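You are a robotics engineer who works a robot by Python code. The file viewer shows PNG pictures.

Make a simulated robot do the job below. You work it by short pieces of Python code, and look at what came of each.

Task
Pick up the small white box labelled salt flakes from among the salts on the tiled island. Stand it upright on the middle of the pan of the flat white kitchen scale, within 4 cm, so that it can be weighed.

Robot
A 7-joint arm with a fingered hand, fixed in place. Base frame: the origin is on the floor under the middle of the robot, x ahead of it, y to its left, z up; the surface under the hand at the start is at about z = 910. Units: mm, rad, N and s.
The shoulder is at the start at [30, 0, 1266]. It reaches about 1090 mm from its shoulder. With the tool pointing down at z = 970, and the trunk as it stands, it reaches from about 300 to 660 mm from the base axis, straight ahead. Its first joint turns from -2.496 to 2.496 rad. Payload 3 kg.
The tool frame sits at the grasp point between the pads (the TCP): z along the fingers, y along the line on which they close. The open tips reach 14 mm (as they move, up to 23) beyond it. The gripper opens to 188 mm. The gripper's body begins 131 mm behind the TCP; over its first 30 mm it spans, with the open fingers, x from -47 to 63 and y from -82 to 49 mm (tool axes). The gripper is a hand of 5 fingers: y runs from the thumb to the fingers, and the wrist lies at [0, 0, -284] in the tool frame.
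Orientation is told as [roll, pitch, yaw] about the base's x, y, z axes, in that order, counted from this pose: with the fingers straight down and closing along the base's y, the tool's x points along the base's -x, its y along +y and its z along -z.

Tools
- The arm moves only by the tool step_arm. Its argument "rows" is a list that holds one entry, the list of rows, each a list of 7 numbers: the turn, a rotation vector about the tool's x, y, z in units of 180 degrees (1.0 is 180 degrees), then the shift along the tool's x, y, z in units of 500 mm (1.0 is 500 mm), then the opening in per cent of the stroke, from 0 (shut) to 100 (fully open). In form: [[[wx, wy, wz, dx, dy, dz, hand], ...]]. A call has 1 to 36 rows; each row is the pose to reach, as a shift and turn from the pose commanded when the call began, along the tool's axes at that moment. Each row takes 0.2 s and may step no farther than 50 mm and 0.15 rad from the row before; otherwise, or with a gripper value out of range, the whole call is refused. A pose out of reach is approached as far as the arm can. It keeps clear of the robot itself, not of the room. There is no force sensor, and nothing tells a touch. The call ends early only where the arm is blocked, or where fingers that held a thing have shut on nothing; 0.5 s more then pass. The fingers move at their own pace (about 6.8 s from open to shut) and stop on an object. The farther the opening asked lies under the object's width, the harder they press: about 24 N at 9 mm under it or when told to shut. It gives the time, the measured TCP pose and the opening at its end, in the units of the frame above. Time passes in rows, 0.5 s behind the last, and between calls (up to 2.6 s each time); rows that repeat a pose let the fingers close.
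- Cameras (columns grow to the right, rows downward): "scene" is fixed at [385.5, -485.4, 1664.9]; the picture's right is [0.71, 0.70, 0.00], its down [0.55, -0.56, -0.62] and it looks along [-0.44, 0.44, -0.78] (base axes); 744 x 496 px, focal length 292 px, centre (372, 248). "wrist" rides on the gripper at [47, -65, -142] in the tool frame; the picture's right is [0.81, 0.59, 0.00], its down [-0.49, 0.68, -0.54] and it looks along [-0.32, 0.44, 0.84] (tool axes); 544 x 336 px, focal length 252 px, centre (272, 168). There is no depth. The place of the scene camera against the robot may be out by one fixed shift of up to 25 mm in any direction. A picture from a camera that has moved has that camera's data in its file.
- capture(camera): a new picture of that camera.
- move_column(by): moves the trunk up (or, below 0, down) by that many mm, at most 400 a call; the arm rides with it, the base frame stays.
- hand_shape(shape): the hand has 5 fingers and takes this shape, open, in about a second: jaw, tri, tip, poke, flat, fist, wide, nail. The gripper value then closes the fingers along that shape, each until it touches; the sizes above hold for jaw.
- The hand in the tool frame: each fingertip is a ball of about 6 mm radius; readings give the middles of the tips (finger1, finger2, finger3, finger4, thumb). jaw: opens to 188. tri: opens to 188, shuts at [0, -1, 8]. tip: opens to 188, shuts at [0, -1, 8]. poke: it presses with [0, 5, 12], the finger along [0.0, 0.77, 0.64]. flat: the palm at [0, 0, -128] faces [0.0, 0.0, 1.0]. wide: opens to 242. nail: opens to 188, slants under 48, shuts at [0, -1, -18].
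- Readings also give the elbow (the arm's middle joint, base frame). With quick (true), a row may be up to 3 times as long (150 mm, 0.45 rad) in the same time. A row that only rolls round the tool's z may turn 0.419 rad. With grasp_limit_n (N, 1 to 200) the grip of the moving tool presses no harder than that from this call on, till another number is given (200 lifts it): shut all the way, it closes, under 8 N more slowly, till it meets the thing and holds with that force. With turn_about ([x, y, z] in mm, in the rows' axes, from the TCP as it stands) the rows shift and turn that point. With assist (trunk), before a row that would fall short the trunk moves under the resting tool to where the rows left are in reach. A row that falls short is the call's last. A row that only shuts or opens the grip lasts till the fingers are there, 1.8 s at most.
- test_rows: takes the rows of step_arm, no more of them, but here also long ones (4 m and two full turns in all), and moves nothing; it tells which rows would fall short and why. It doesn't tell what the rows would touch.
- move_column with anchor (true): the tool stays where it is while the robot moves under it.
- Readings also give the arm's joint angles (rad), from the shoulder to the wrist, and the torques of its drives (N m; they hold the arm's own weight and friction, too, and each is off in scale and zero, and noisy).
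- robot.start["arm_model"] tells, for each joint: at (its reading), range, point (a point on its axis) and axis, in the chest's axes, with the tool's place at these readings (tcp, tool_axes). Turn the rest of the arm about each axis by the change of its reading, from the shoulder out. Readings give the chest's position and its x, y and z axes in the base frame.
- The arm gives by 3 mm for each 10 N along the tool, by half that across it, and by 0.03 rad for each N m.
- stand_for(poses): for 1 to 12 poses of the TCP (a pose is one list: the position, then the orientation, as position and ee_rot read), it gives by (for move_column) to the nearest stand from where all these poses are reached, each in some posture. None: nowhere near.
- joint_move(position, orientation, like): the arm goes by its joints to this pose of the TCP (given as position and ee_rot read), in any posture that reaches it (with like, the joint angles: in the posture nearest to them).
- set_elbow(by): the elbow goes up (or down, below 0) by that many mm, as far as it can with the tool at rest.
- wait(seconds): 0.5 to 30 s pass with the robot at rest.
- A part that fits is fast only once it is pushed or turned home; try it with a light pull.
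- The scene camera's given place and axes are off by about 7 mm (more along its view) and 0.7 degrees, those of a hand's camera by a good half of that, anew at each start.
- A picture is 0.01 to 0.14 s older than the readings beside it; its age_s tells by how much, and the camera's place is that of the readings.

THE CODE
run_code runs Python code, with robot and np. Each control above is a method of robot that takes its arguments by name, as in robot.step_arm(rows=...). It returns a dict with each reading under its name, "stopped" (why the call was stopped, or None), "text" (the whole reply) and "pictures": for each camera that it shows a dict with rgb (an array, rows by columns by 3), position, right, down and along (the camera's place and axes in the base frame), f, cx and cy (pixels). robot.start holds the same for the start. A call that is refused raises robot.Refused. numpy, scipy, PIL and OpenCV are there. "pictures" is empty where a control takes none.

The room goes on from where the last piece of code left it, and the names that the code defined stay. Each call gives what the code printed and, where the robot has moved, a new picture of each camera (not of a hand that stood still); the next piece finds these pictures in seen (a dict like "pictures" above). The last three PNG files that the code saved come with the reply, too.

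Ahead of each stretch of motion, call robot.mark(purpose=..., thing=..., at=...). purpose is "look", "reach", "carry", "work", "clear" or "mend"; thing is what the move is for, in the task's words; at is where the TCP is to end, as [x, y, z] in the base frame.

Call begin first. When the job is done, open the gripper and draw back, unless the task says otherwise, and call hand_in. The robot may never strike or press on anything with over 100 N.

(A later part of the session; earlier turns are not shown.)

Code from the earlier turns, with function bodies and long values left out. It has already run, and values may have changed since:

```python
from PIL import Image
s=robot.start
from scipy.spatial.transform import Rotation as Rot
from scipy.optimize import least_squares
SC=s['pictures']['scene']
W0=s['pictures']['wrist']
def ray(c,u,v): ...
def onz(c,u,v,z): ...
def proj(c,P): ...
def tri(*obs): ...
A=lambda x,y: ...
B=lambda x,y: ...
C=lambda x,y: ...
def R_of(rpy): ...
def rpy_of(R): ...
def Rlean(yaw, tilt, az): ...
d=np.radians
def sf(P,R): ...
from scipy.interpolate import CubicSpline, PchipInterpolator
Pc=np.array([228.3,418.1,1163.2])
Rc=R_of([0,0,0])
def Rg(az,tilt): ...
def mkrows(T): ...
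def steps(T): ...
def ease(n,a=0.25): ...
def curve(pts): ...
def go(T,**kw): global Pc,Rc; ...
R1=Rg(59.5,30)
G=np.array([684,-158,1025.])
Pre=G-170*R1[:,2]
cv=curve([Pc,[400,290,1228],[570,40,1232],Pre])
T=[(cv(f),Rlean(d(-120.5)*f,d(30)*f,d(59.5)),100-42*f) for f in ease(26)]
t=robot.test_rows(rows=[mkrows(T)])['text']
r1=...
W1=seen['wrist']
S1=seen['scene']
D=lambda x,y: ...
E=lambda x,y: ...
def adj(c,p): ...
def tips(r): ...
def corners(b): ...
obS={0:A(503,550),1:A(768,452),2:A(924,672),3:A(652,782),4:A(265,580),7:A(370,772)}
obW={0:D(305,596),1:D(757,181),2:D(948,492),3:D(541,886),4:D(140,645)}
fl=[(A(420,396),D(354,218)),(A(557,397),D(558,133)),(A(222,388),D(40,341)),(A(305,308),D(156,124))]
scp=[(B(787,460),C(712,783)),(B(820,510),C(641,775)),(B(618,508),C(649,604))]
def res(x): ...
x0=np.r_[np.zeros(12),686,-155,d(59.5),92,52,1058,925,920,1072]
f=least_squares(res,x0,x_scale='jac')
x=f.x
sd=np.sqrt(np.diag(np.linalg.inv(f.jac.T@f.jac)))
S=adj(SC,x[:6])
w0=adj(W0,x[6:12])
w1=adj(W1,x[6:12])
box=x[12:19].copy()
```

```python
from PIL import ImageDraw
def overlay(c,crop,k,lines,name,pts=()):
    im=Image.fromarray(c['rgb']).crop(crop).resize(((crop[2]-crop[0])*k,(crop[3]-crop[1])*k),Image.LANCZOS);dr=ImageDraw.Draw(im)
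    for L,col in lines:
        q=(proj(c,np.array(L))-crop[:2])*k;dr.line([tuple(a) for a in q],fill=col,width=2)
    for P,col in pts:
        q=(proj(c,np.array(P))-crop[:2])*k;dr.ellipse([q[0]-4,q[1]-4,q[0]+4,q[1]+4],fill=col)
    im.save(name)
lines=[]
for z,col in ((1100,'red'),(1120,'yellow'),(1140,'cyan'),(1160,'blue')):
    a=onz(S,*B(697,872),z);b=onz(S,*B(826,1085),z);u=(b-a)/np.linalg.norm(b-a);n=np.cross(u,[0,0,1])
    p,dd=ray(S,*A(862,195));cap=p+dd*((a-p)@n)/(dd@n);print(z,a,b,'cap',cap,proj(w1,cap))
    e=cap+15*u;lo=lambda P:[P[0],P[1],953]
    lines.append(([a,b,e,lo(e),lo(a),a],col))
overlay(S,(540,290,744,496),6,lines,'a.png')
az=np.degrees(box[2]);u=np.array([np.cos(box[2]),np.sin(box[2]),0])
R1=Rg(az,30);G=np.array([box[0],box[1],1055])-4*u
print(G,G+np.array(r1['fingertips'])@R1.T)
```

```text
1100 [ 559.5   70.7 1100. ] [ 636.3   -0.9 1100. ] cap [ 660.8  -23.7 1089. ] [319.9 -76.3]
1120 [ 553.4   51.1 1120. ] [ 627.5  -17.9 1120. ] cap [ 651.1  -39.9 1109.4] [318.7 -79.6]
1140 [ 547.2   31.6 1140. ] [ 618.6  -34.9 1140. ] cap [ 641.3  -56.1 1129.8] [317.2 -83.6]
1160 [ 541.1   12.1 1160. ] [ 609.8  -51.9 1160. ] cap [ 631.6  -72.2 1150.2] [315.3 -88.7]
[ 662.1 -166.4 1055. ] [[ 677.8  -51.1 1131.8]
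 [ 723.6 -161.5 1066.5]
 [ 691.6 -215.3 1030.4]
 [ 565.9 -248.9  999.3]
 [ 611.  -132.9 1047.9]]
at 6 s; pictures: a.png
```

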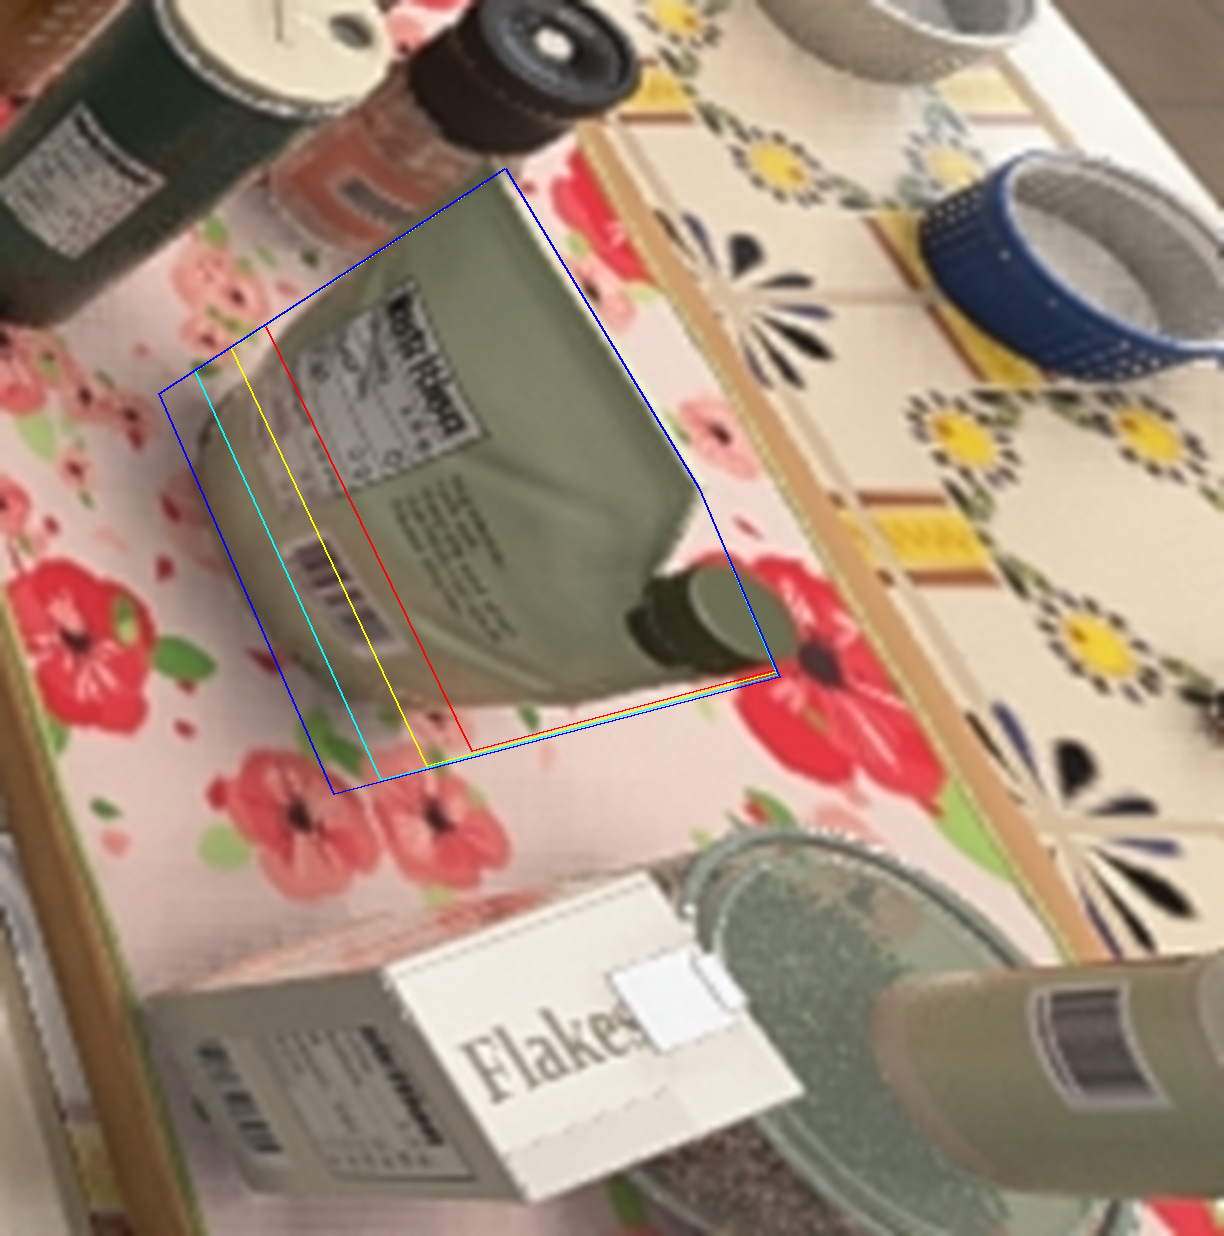

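```python
from scipy.spatial.transform import Slerp
def slerp(Ra,Rb,f): return Ra@Rot.from_rotvec(Rot.from_matrix(Ra.T@Rb).as_rotvec()*f).as_matrix()
sm=lambda f:(lambda g:g*g*(3-2*g))(min(1,max(0,f)))
Gc=G-np.array([.5,-.5,1.])
cv=curve([Pc,Gc-70*R1[:,2],Gc-35*R1[:,2],Gc])
T=[(cv(f),slerp(Rc,R1,sm(2*f)),58-14*f) for f in ease(9,.35)]
print(steps(T))
t=robot.test_rows(rows=[mkrows(T)])['text'];print(t)
if t.startswith('every row'):
    robot.mark(purpose='reach',thing='small white box labelled salt flakes',at=[float(x) for x in G])
    r2=go(T)
```

```text
(np.float64(22.92062109757145), 0.006735404004433099)
every row is in reach
fingertips at the last pose, as now bent (base frame): [[678.0, -50.0, 1131.0], [723.0, -160.0, 1067.0], [692.0, -214.0, 1031.0], [565.0, -248.0, 999.0], [611.0, -131.0, 1048.0]]
time: 8.7
position: [662.1, -166.0, 1055.3]
ee_rot: [0.001, 0.524, -2.09]
finger_gap: 83.9
shape: tri
fingertips: [[138.9, -45.1, -19.6], [28.0, 39.2, 8.1], [-28.1, 38.8, 7.7], [-136.2, -43.8, -16.5], [0.0, -47.8, 6.8]]
joint angles: [0.403, 0.52, 0.093, 0.063, 0.531, 0.464, -0.18]
joint torques: [0.48, -17.19, 0.68, -3.57, 1.12, 0.21, 0.0]
elbow: [418.1, -218.4, 1411.8]
joints allow a turn about the tool's z of: [3.142, -3.142]
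trunk travel left (down, up): [-374.0, 116.0]
chest position: [-0.6, -0.3, 1350.2]
chest axes: [[1.0, 0.0, 0.0], [0.0, 1.0, 0.0], [0.0, 0.0, 1.0]]
cmd [ 661.6 -165.9 1054. ] [    0.    523.6 -2087.3]
at 9 s; pictures: scene, wrist
```

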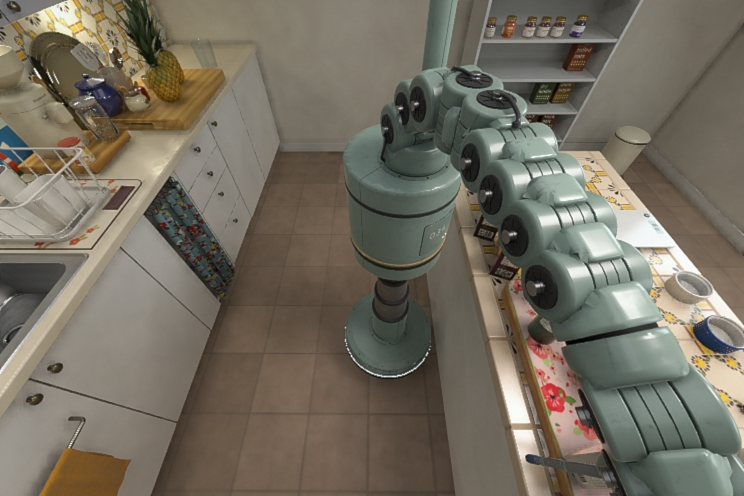

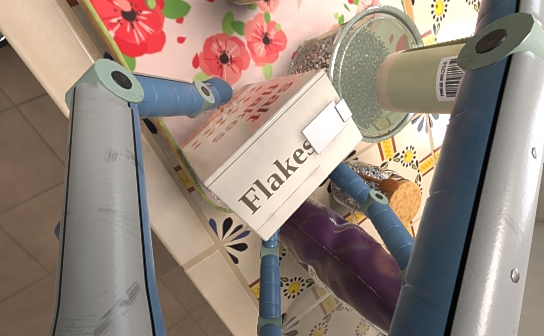

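```python
W2=seen['wrist'];S2=seen['scene'];w2=adj(W2,x[6:12])
def boxlines(K,col): return [(K[[0,1,2,3,0]],col),(K[[5,4,7]],col),(K[[0,4]],col),(K[[1,5]],col),(K[[3,7]],col)]
overlay(w2,(160,50,400,260),6,boxlines(corners(box),'lime'),'a.png',[(p,'red') for p in tips(r2)[[1,2,4]]])
overlay(w2,(160,30,400,260),6,[],'b.png')
```

```text
at 9 s; pictures: a.png, b.png
```

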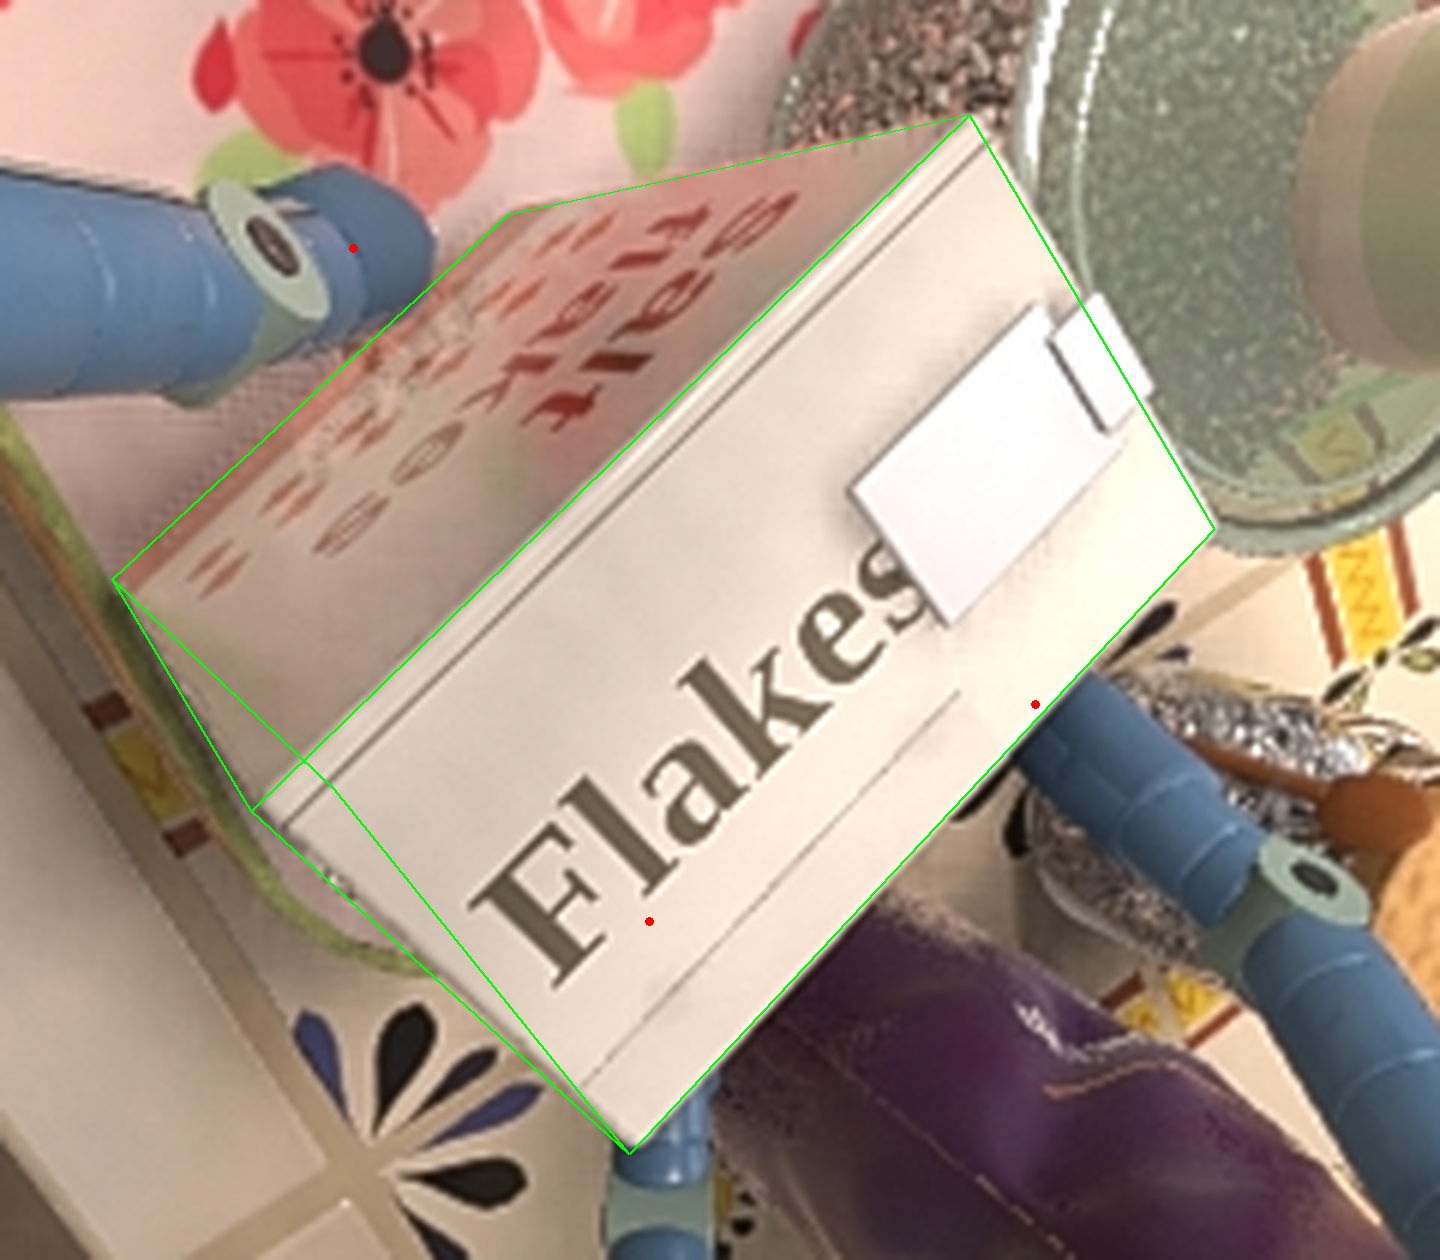

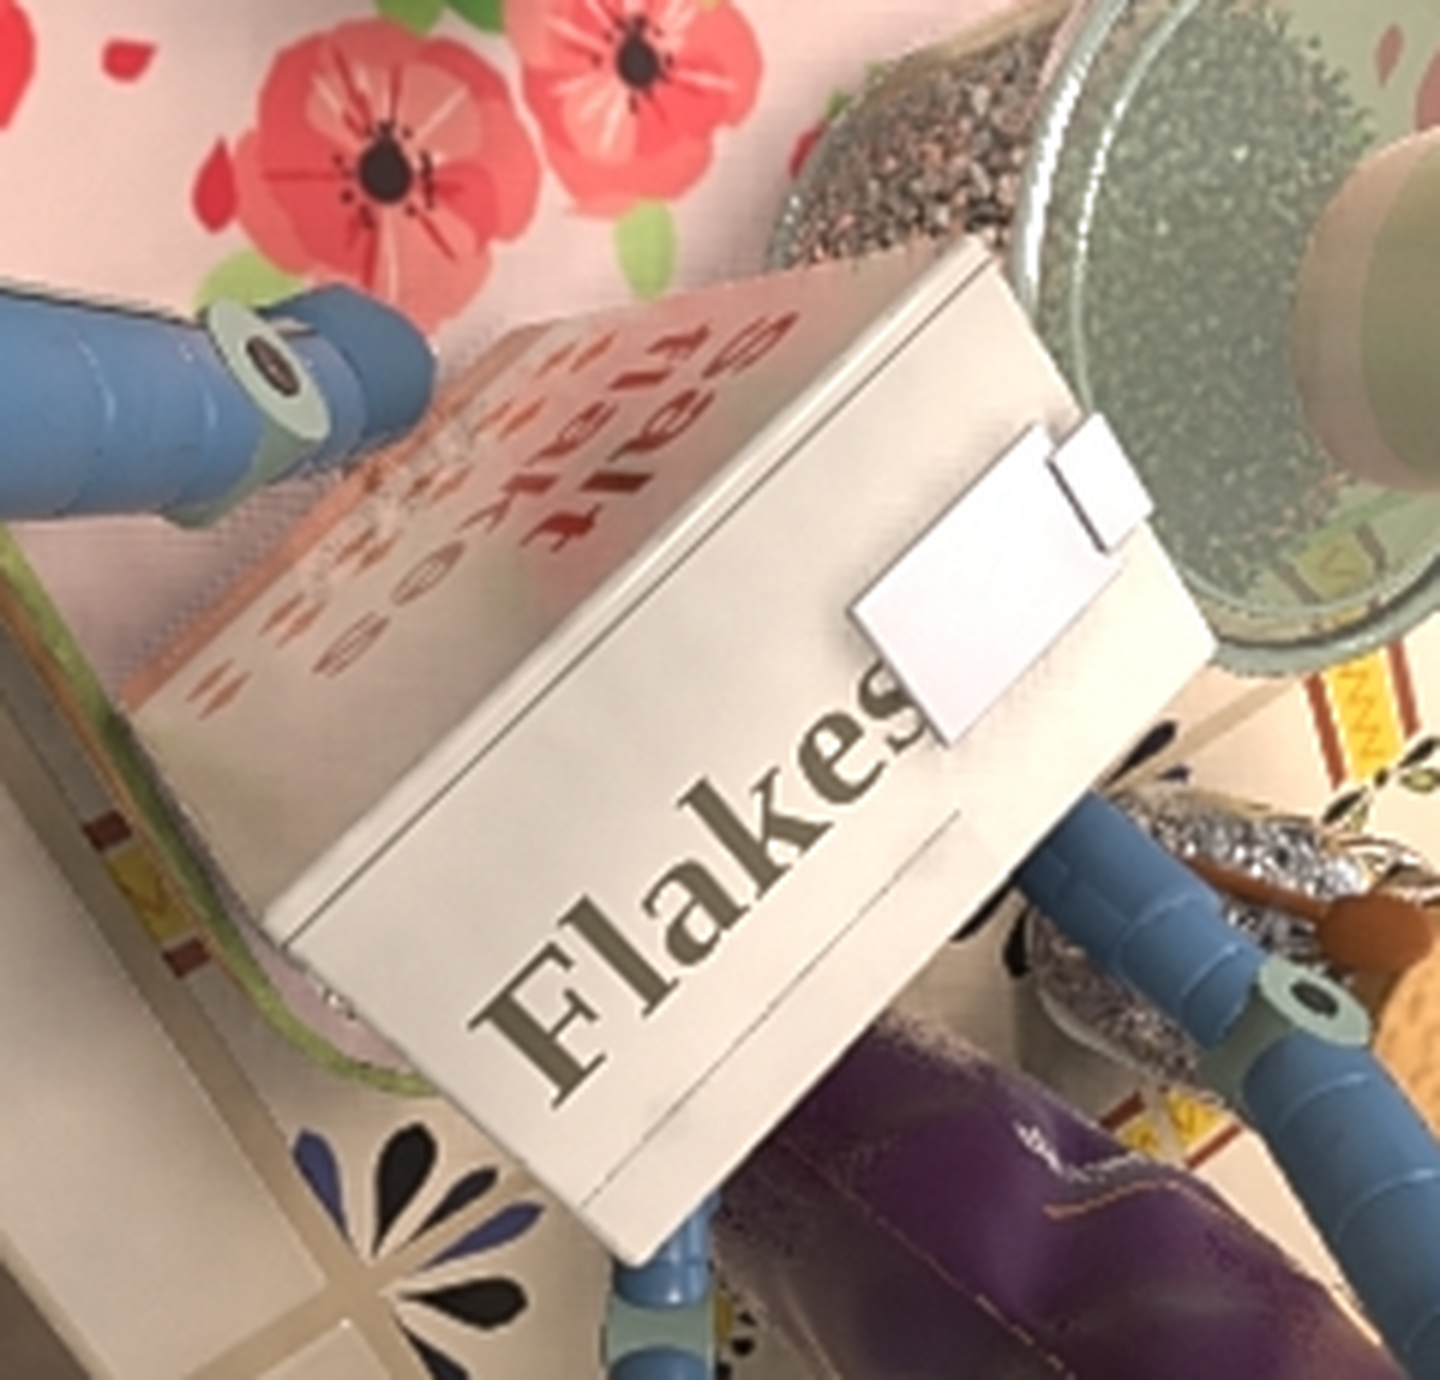

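```python
Gc2=Pc+3*R1[:,1]
robot.mark(purpose='reach',thing='small white box labelled salt flakes',at=[float(x) for x in Gc2])
r3=go([(Gc2,R1,40),(Gc2,R1,0)],grasp_limit_n=16)
```

```text
time: 10.8
position: [664.7, -166.6, 1054.8]
ee_rot: [0.0, 0.524, -2.09]
finger_gap: 53.7
shape: tri
fingertips: [[117.4, -37.8, -0.9], [19.5, 25.5, 6.6], [-19.4, 26.4, 7.6], [-119.2, -38.8, -1.7], [-0.1, -33.4, 7.1]]
joint angles: [0.403, 0.527, 0.093, 0.052, 0.532, 0.471, -0.169]
joint torques: [0.49, -19.01, 0.99, -4.12, 1.27, 0.19, 0.01]
elbow: [417.0, -218.2, 1409.7]
joints allow a turn about the tool's z of: [3.142, -3.142]
trunk travel left (down, up): [-374.0, 116.0]
chest position: [-0.5, -0.3, 1350.2]
chest axes: [[1.0, 0.0, -0.0001], [0.0, 1.0, 0.0], [0.0001, 0.0, 1.0]]
cmd [ 664.3 -167.3 1054. ] [    0.    523.6 -2087.3]
at 11 s; pictures: scene, wrist
```

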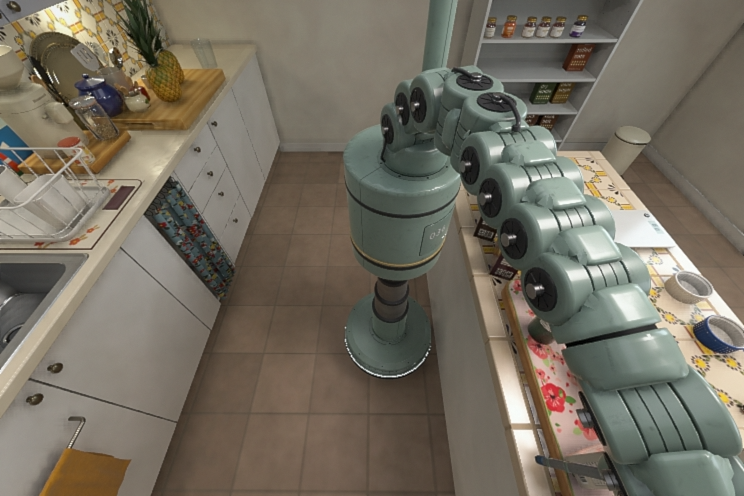

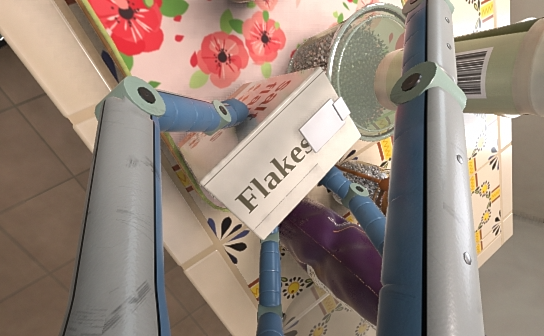

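```python
rr=robot.capture(camera='wrist');print(rr['text'])
W3=rr['pictures']['wrist'];w3=adj(W3,x[6:12])
overlay(w3,(160,50,400,260),6,boxlines(corners(box),'lime'),'a.png',[(p,'red') for p in tips(r3)[[1,2,4]]])
print('tall green',onz(S,*B(365,925),953),[onz(S,*B(545,770),z) for z in (1100,1120,1140)])
print('tall brown',onz(S,*B(345,775),953),[onz(S,*B(500,610),z) for z in (1100,1120,1140)])
print('grinder',onz(S,*B(585,885),953),[onz(S,*B(730,790),z) for z in (1060,1080,1100)])
print('grinder2',[onz(S,*B(655,685),z) for z in (1040,1060,1080)])
print('ramekins',onz(S,*B(977,738),950),onz(S,*B(1110,930),950))
```

```text
taken
tall green [470.5  27.3 953. ] [array([ 481.2,   76.7, 1100. ]), array([ 477.8,   57. , 1120. ]), array([ 474.4,   37.3, 1140. ])]
tall brown [411.2 120.5 953. ] [array([ 418.5,  170.6, 1100. ]), array([ 417.3,  147.5, 1120. ]), array([ 416.2,  124.5, 1140. ])]
grinder [557.3 153.4 953. ] [array([ 567.9,  178.1, 1060. ]), array([ 561.9,  156.3, 1080. ]), array([ 555.9,  134.6, 1100. ])]
grinder2 [array([ 515.9,  248.5, 1040. ]), array([ 511.8,  225.2, 1060. ]), array([ 507.6,  201.9, 1080. ])]
ramekins [708.8 465.3 950. ] [800.  357.9 950. ]
at 11 s; pictures: a.png
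```

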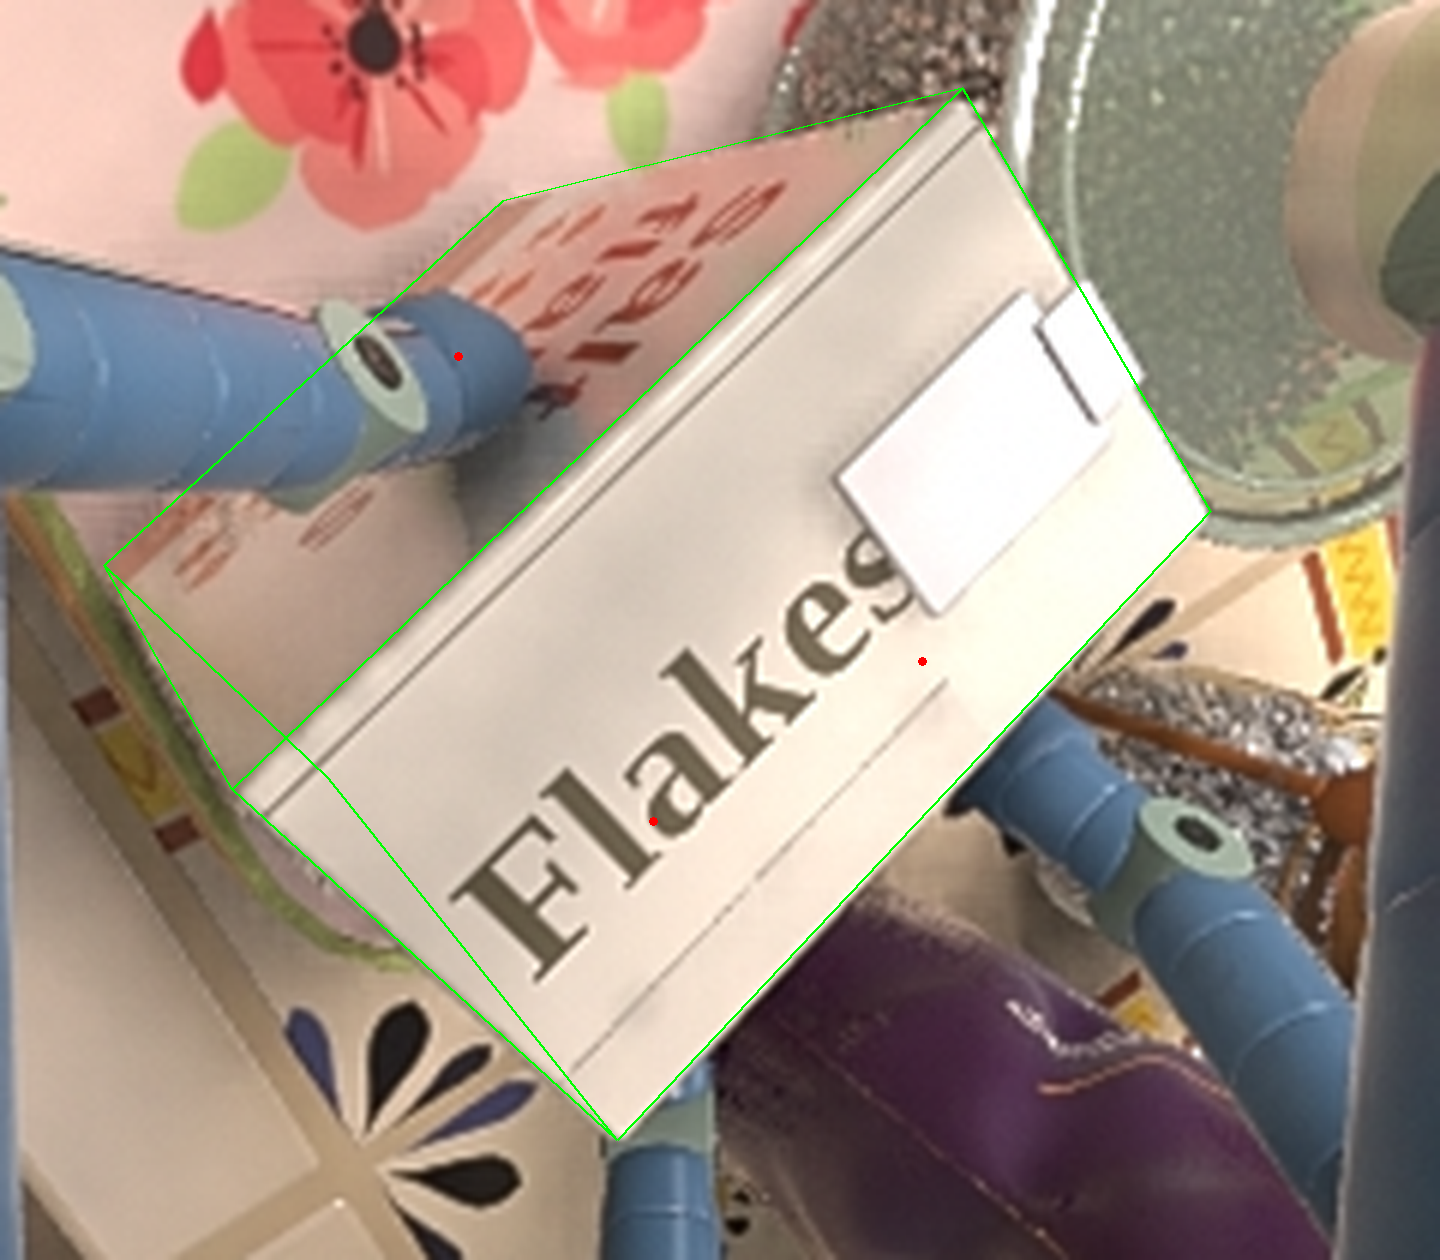

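```python
Rm=R_of(r3['ee_rot']);Pm=np.array(r3['position'])
Kt=(corners(box)-Pm)@Rm   # box corners in tool frame
bt=Kt[4:].mean(0)
R2=Rg(45.5,30)
tgt=np.array([506,605,926.]);Pl=tgt-R2@bt;print(Pl)
cv=curve([Pc,Pc+[-2,-2,90],[654,-160,1240],[642,-60,1280],[620,130,1275],[570,400,1218],[517,570,1138],Pl+[0,0,45]])
T=[(cv(f),slerp(R1,R2,sm((f-.2)/.7)),0) for f in ease(34,.22)]
print(steps(T));print(np.array([t[0] for t in T]))
t=robot.test_rows(rows=[mkrows(T+[(Pl,R2,0)])])['text'];print(t)
if t.startswith('every row'):
    robot.mark(purpose='carry',thing='small white box labelled salt flakes',at=[float(x) for x in Pl])
    r4=go(T)
```

```text
[ 505.6  601.3 1027.8]
(np.float64(38.79317325348624), 0.020718706733883603)
[[ 664.2 -167.5 1056.5]
 [ 664.2 -167.8 1062.3]
 [ 664.1 -168.4 1073.9]
 [ 663.8 -169.  1092.5]
 [ 663.1 -169.3 1118.4]
 [ 662.  -169.3 1150.7]
 [ 659.7 -167.6 1187.6]
 [ 656.  -163.2 1225.9]
 [ 650.8 -143.4 1256.6]
 [ 646.9 -107.9 1271.7]
 [ 643.1  -70.2 1279.5]
 [ 638.8  -31.7 1279.9]
 [ 634.6    6.9 1279.2]
 [ 630.4   45.4 1278.2]
 [ 626.    84.  1276.9]
 [ 621.1  122.4 1275.3]
 [ 615.5  160.7 1272.8]
 [ 609.6  198.7 1268. ]
 [ 603.3  236.4 1261.3]
 [ 596.6  273.8 1253.2]
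 [ 589.5  310.7 1243.8]
 [ 581.9  347.4 1233.7]
 [ 573.8  383.8 1222.9]
 [ 565.   419.9 1211.9]
 [ 554.8  455.5 1200.3]
 [ 544.   490.4 1187.2]
 [ 532.9  524.  1171.6]
 [ 522.6  553.9 1152.6]
 [ 514.9  575.9 1130.5]
 [ 510.6  588.3 1108.4]
 [ 508.   595.1 1091.4]
 [ 506.6  598.8 1080.6]
 [ 505.9  600.6 1075.2]
 [ 505.6  601.3 1072.8]]
every row is in reach
fingertips at the last pose, as now bent (base frame): [[549.0, 700.0, 1086.0], [538.0, 598.0, 1032.0], [515.0, 575.0, 1013.0], [406.0, 555.0, 971.0], [485.0, 628.0, 1022.0]]
time: 18.2
position: [505.8, 601.5, 1071.7]
ee_rot: [0.003, 0.523, -2.345]
finger_gap: 53.2
shape: tri
fingertips: [[115.3, -37.5, 0.1], [17.2, 24.7, 7.1], [-17.6, 24.8, 7.0], [-103.5, -32.9, 4.6], [-0.1, -33.4, 7.1]]
joint angles: [-0.501, 0.494, -0.302, 0.098, -0.157, 0.255, 1.976]
joint torques: [0.35, -21.43, 1.11, -9.0, -0.29, -2.27, 0.06]
elbow: [303.6, 322.4, 1428.6]
joints allow a turn about the tool's z of: [1.396, -4.887]
trunk travel left (down, up): [-374.0, 116.0]
chest position: [-0.5, -0.2, 1350.2]
chest axes: [[1.0, 0.0, -0.0001], [0.0, 1.0, -0.0001], [0.0001, 0.0001, 1.0]]
cmd [ 505.6  601.3 1072.8] [    0.    523.6 -2347.5]
at 18 s; pictures: scene, wrist
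```

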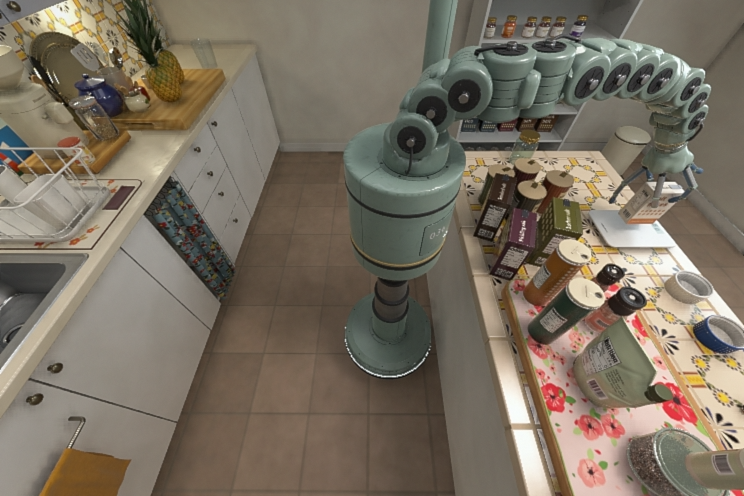

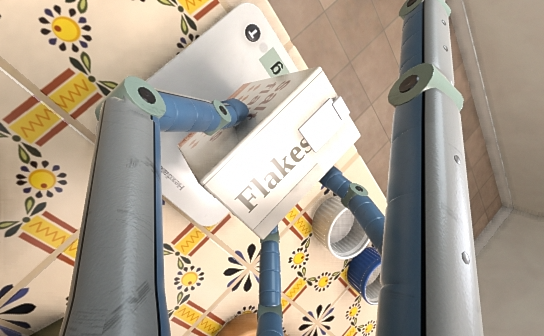

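```python
W4=seen['wrist'];S4=seen['scene'];w4=adj(W4,x[6:12]);s4=adj(S4,x[:6])
K4=np.array(r4['position'])+Kt@R_of(r4['ee_rot']).T
scl=np.array([[496.5,475,926],[377.5,592,926],[528.5,746,926],[647.5,626,926],[496.5,475,926]])
btn=onz(w0,*C(712,783),926)
overlay(w4,(130,0,380,250),5,boxlines(K4,'lime')+[(scl,'red')],'a.png',[(btn,'red')])
overlay(s4,(570,150,710,260),10,boxlines(K4,'lime')+[(K4[[7,6,2]],'lime'),(scl,'red')],'b.png',[(p,'red') for p in tips(r4)])
overlay(w0,(130,150,330,290),7,[(scl,'red')],'c.png')
```

```text
at 18 s; pictures: a.png, b.png, c.png
```

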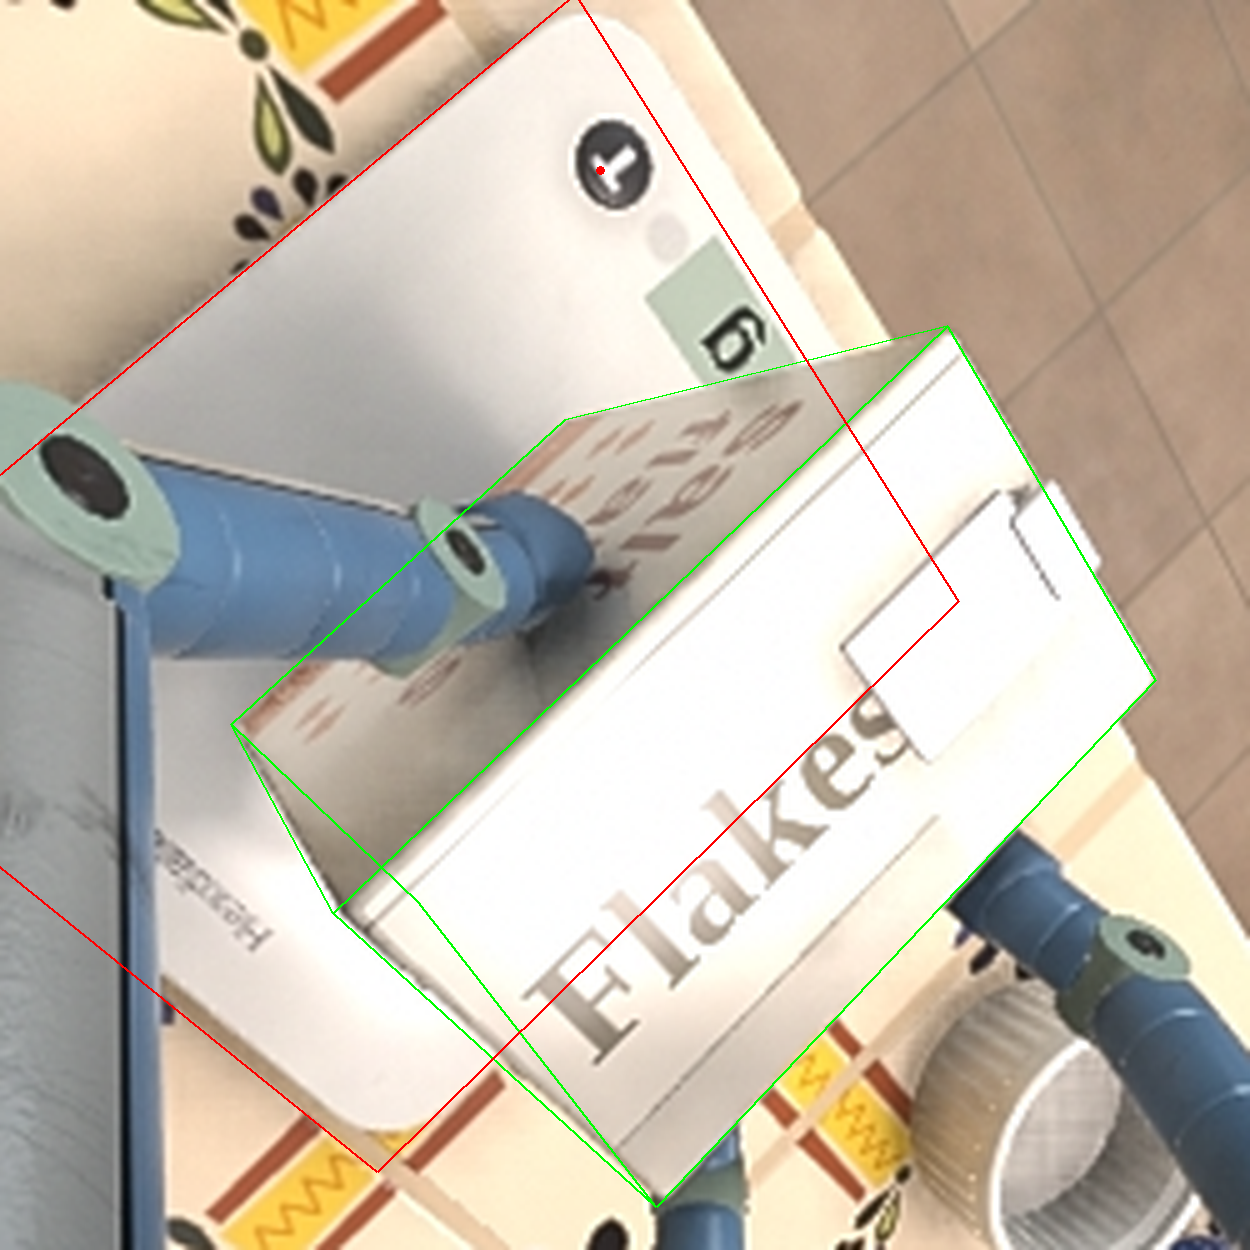

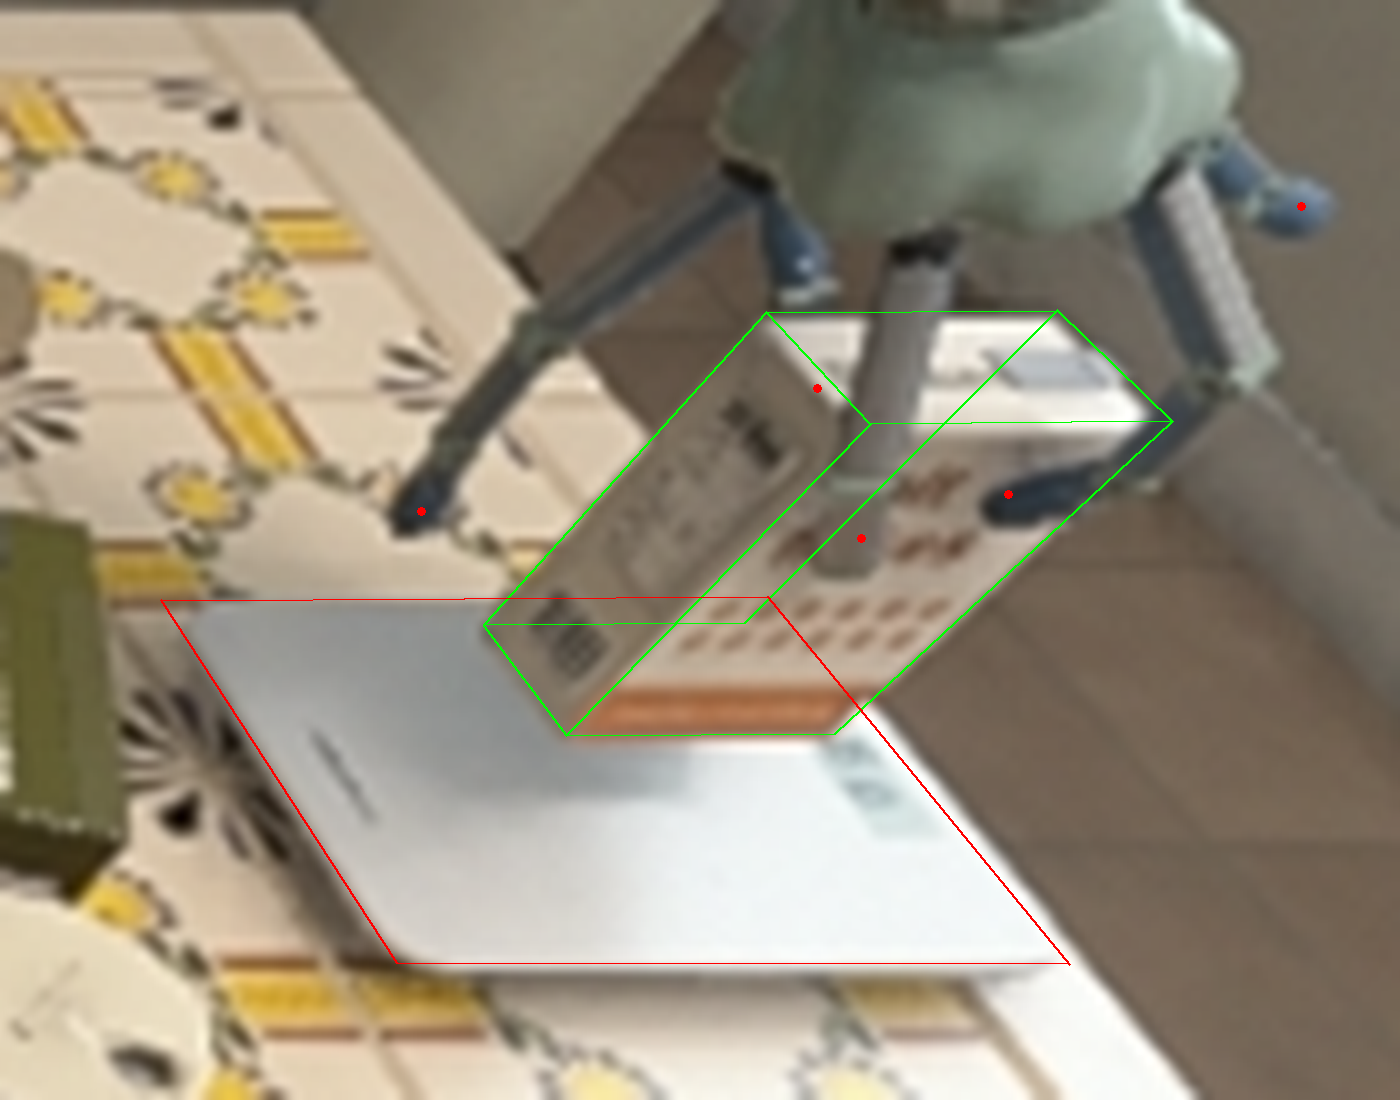

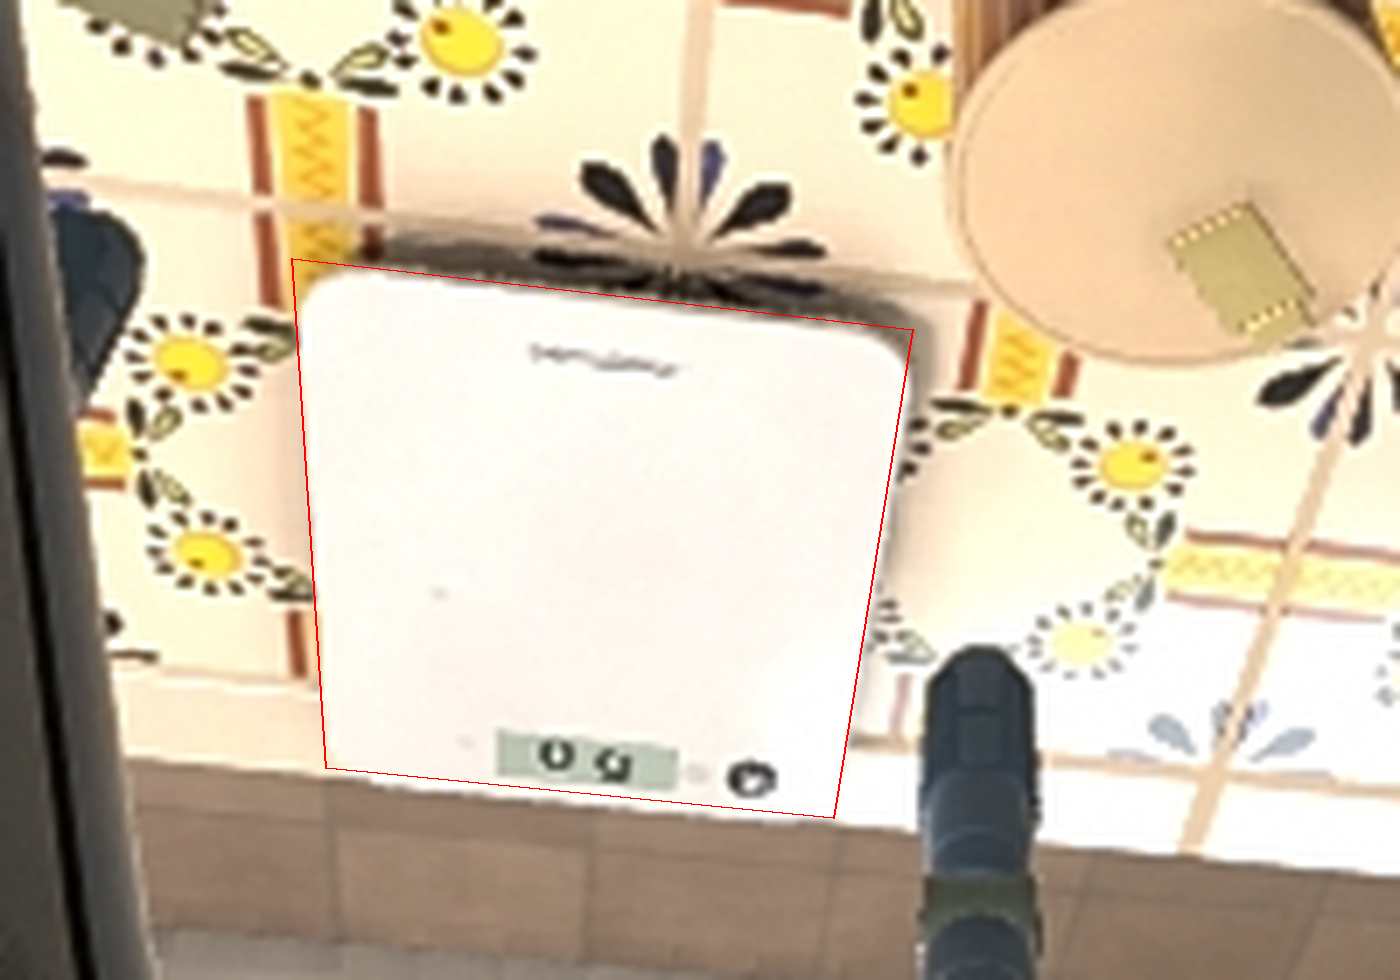

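```python
F4=lambda x,y:(130+x/5,y/5)
FS=lambda x,y:(570+x/10,150+y/10)
F0=lambda x,y:(130+x/7,150+y/7)
F2=lambda x,y:(160+x/6,30+y/6)
ob2={0:F2(258,924),1:F2(971,233),2:F2(1217,648),3:F2(632,1272),4:F2(116,698),5:F2(513,330)}
ob4={0:F4(338,910),1:F4(950,326),2:F4(1157,680),3:F4(657,1207),4:F4(234,722),5:F4(568,418)}
obS4={0:FS(762,318),1:FS(1052,318),4:FS(484,628),7:FS(568,740),6:FS(830,738)}
pan=[(F0(751,778),F4(613,165),B(787,460)),(F0(678,750),F4(645,296),None),(F0(675,791),F4(715,236),None),(F0(530,351),F4(262,943),None)]
def res2(y):
    o=list(res(y[:21]));c=y[6:12];S=adj(SC,y[:6]);w0=adj(W0,c);w1=adj(W1,c);w2=adj(adj(W2,y[21:27]),c);w4=adj(adj(W4,y[27:33]),c)
    K=corners(y[12:19])
    for i,p in ob2.items():o+=list((proj(w2,K[i])-p)/.5)
    for a,b in ((D(354,218),F2(386,172)),(D(558,133),F2(637,60))):o+=list((proj(w2,onz(w1,*a,y[18]))-b)/.5)
    Kt=(K-Pm)@Rm;Kt=Kt@Rot.from_rotvec(y[36:39]).as_matrix().T+y[33:36]
    K4=np.array(r4['position'])+Kt@R_of(r4['ee_rot']).T;res2.K4=K4
    for i,p in ob4.items():o+=list((proj(w4,K4[i])-p)/.5)
    for i,p in obS4.items():o+=list((proj(S,K4[i])-p)/.5)
    for a,b,cc in pan:
        P=onz(w4,*b,y[19]);o+=list((proj(w0,P)-a)/.5)
        if cc:o+=list((proj(S,P)-cc)/.5)
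    for i,p in ((0,FS(1303,207)),(1,FS(1005,502)),(3,FS(414,514))):o+=list((proj(S,tips(r4)[i])-p)/.7)
    for k in (21,27):o+=list(y[k:k+3]/.5)+list(y[k+3:k+6]/.002)
    o+=list(y[33:36]/1)+list(y[36:39]/.02)
    return np.array(o)
f2=least_squares(res2,np.r_[x,np.zeros(18)],x_scale='jac');y=f2.x;res2(y)
sd=np.sqrt(np.diag(np.linalg.inv(f2.jac.T@f2.jac)))
print(np.abs(f2.fun).max(),y[12:21],sd[12:21],y[33:36],np.degrees(y[36:39]));print(res2.K4,res2.K4[4:].mean(0),'gap',res2.K4[4:,2].mean()-y[19])
Sy=adj(SC,y[:6]);w0y=adj(W0,y[6:12])
a=np.array([onz(w0y,*C(*p),y[19]) for p in [(518,562),(785,590),(750,803),(532,783)]]);b=np.array([onz(Sy,*B(*p),y[19]) for p in [(548,442),(787,440),(905,587),(640,587)]])
print(a.mean(0),b.mean(0))
```

```text
1.3537257864792445 [ 664.3 -163.1    1.1   87.    50.8 1081.9  952.6  927.3 1077.1] [0.7 0.6 0.  0.4 0.3 1.2 1.5 1.6 1.7] [ 0.1 -0.1  0.1] [ 0. -0.  0.]
[[ 457.8  591.9 1098.8]
 [ 518.6  654.  1098.7]
 [ 554.9  618.5 1098.8]
 [ 494.   556.4 1098.9]
 [ 457.8  591.6  969.5]
 [ 518.7  653.7  969.4]
 [ 554.9  618.2  969.5]
 [ 494.1  556.1  969.6]] [506.4 604.9 969.5] gap 42.15271303332656
[512.5 611.9 927.3] [513.7 607.5 927.3]
at 18 s; pictures: none, as the robot has not moved
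```

```python
P0=Pc.copy();Pl=P0+[0,0,-43.5]
robot.mark(purpose='carry',thing='small white box labelled salt flakes',at=[float(x) for x in Pl])
r5=go([(P0+[0,0,-dz],R2,0) for dz in (5,15,26,34,39,42,43.5)])
w5=adj(seen['wrist'],y[6:12]);s5=adj(seen['scene'],y[:6])
Kt=(corners(y[12:19])-Pm)@Rm
K5=np.array(r5['position'])+Kt@R_of(r5['ee_rot']).T;print(K5[4:])
overlay(w5,(130,0,380,250),5,boxlines(K5,'lime'),'a.png')
overlay(s5,(570,150,710,260),10,[],'b.png')
```

```text
time: 20.1
position: [505.2, 602.6, 1031.6]
ee_rot: [0.003, 0.523, -2.345]
finger_gap: 53.0
shape: tri
fingertips: [[115.3, -37.5, 0.1], [17.2, 24.7, 7.1], [-17.6, 24.8, 7.0], [-103.5, -32.9, 4.6], [-0.1, -33.4, 7.1]]
joint angles: [-0.536, 0.525, -0.278, 0.091, -0.23, 0.239, 1.998]
joint torques: [0.3, -21.78, 0.87, -8.42, -0.35, -2.18, -0.02]
elbow: [309.0, 329.5, 1397.8]
joints allow a turn about the tool's z of: [1.396, -4.887]
trunk travel left (down, up): [-374.0, 116.0]
chest position: [-0.4, -0.1, 1350.2]
chest axes: [[1.0, 0.0, -0.0002], [0.0, 1.0, -0.0002], [0.0002, 0.0002, 1.0]]
cmd [ 505.6  601.3 1029.3] [    0.    523.6 -2347.5]
[[457.3 592.5 929.3]
 [518.1 654.7 929.2]
 [554.4 619.1 929.4]
 [493.5 557.  929.5]]
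at 20 s; pictures: scene, wrist, a.png, b.png
```

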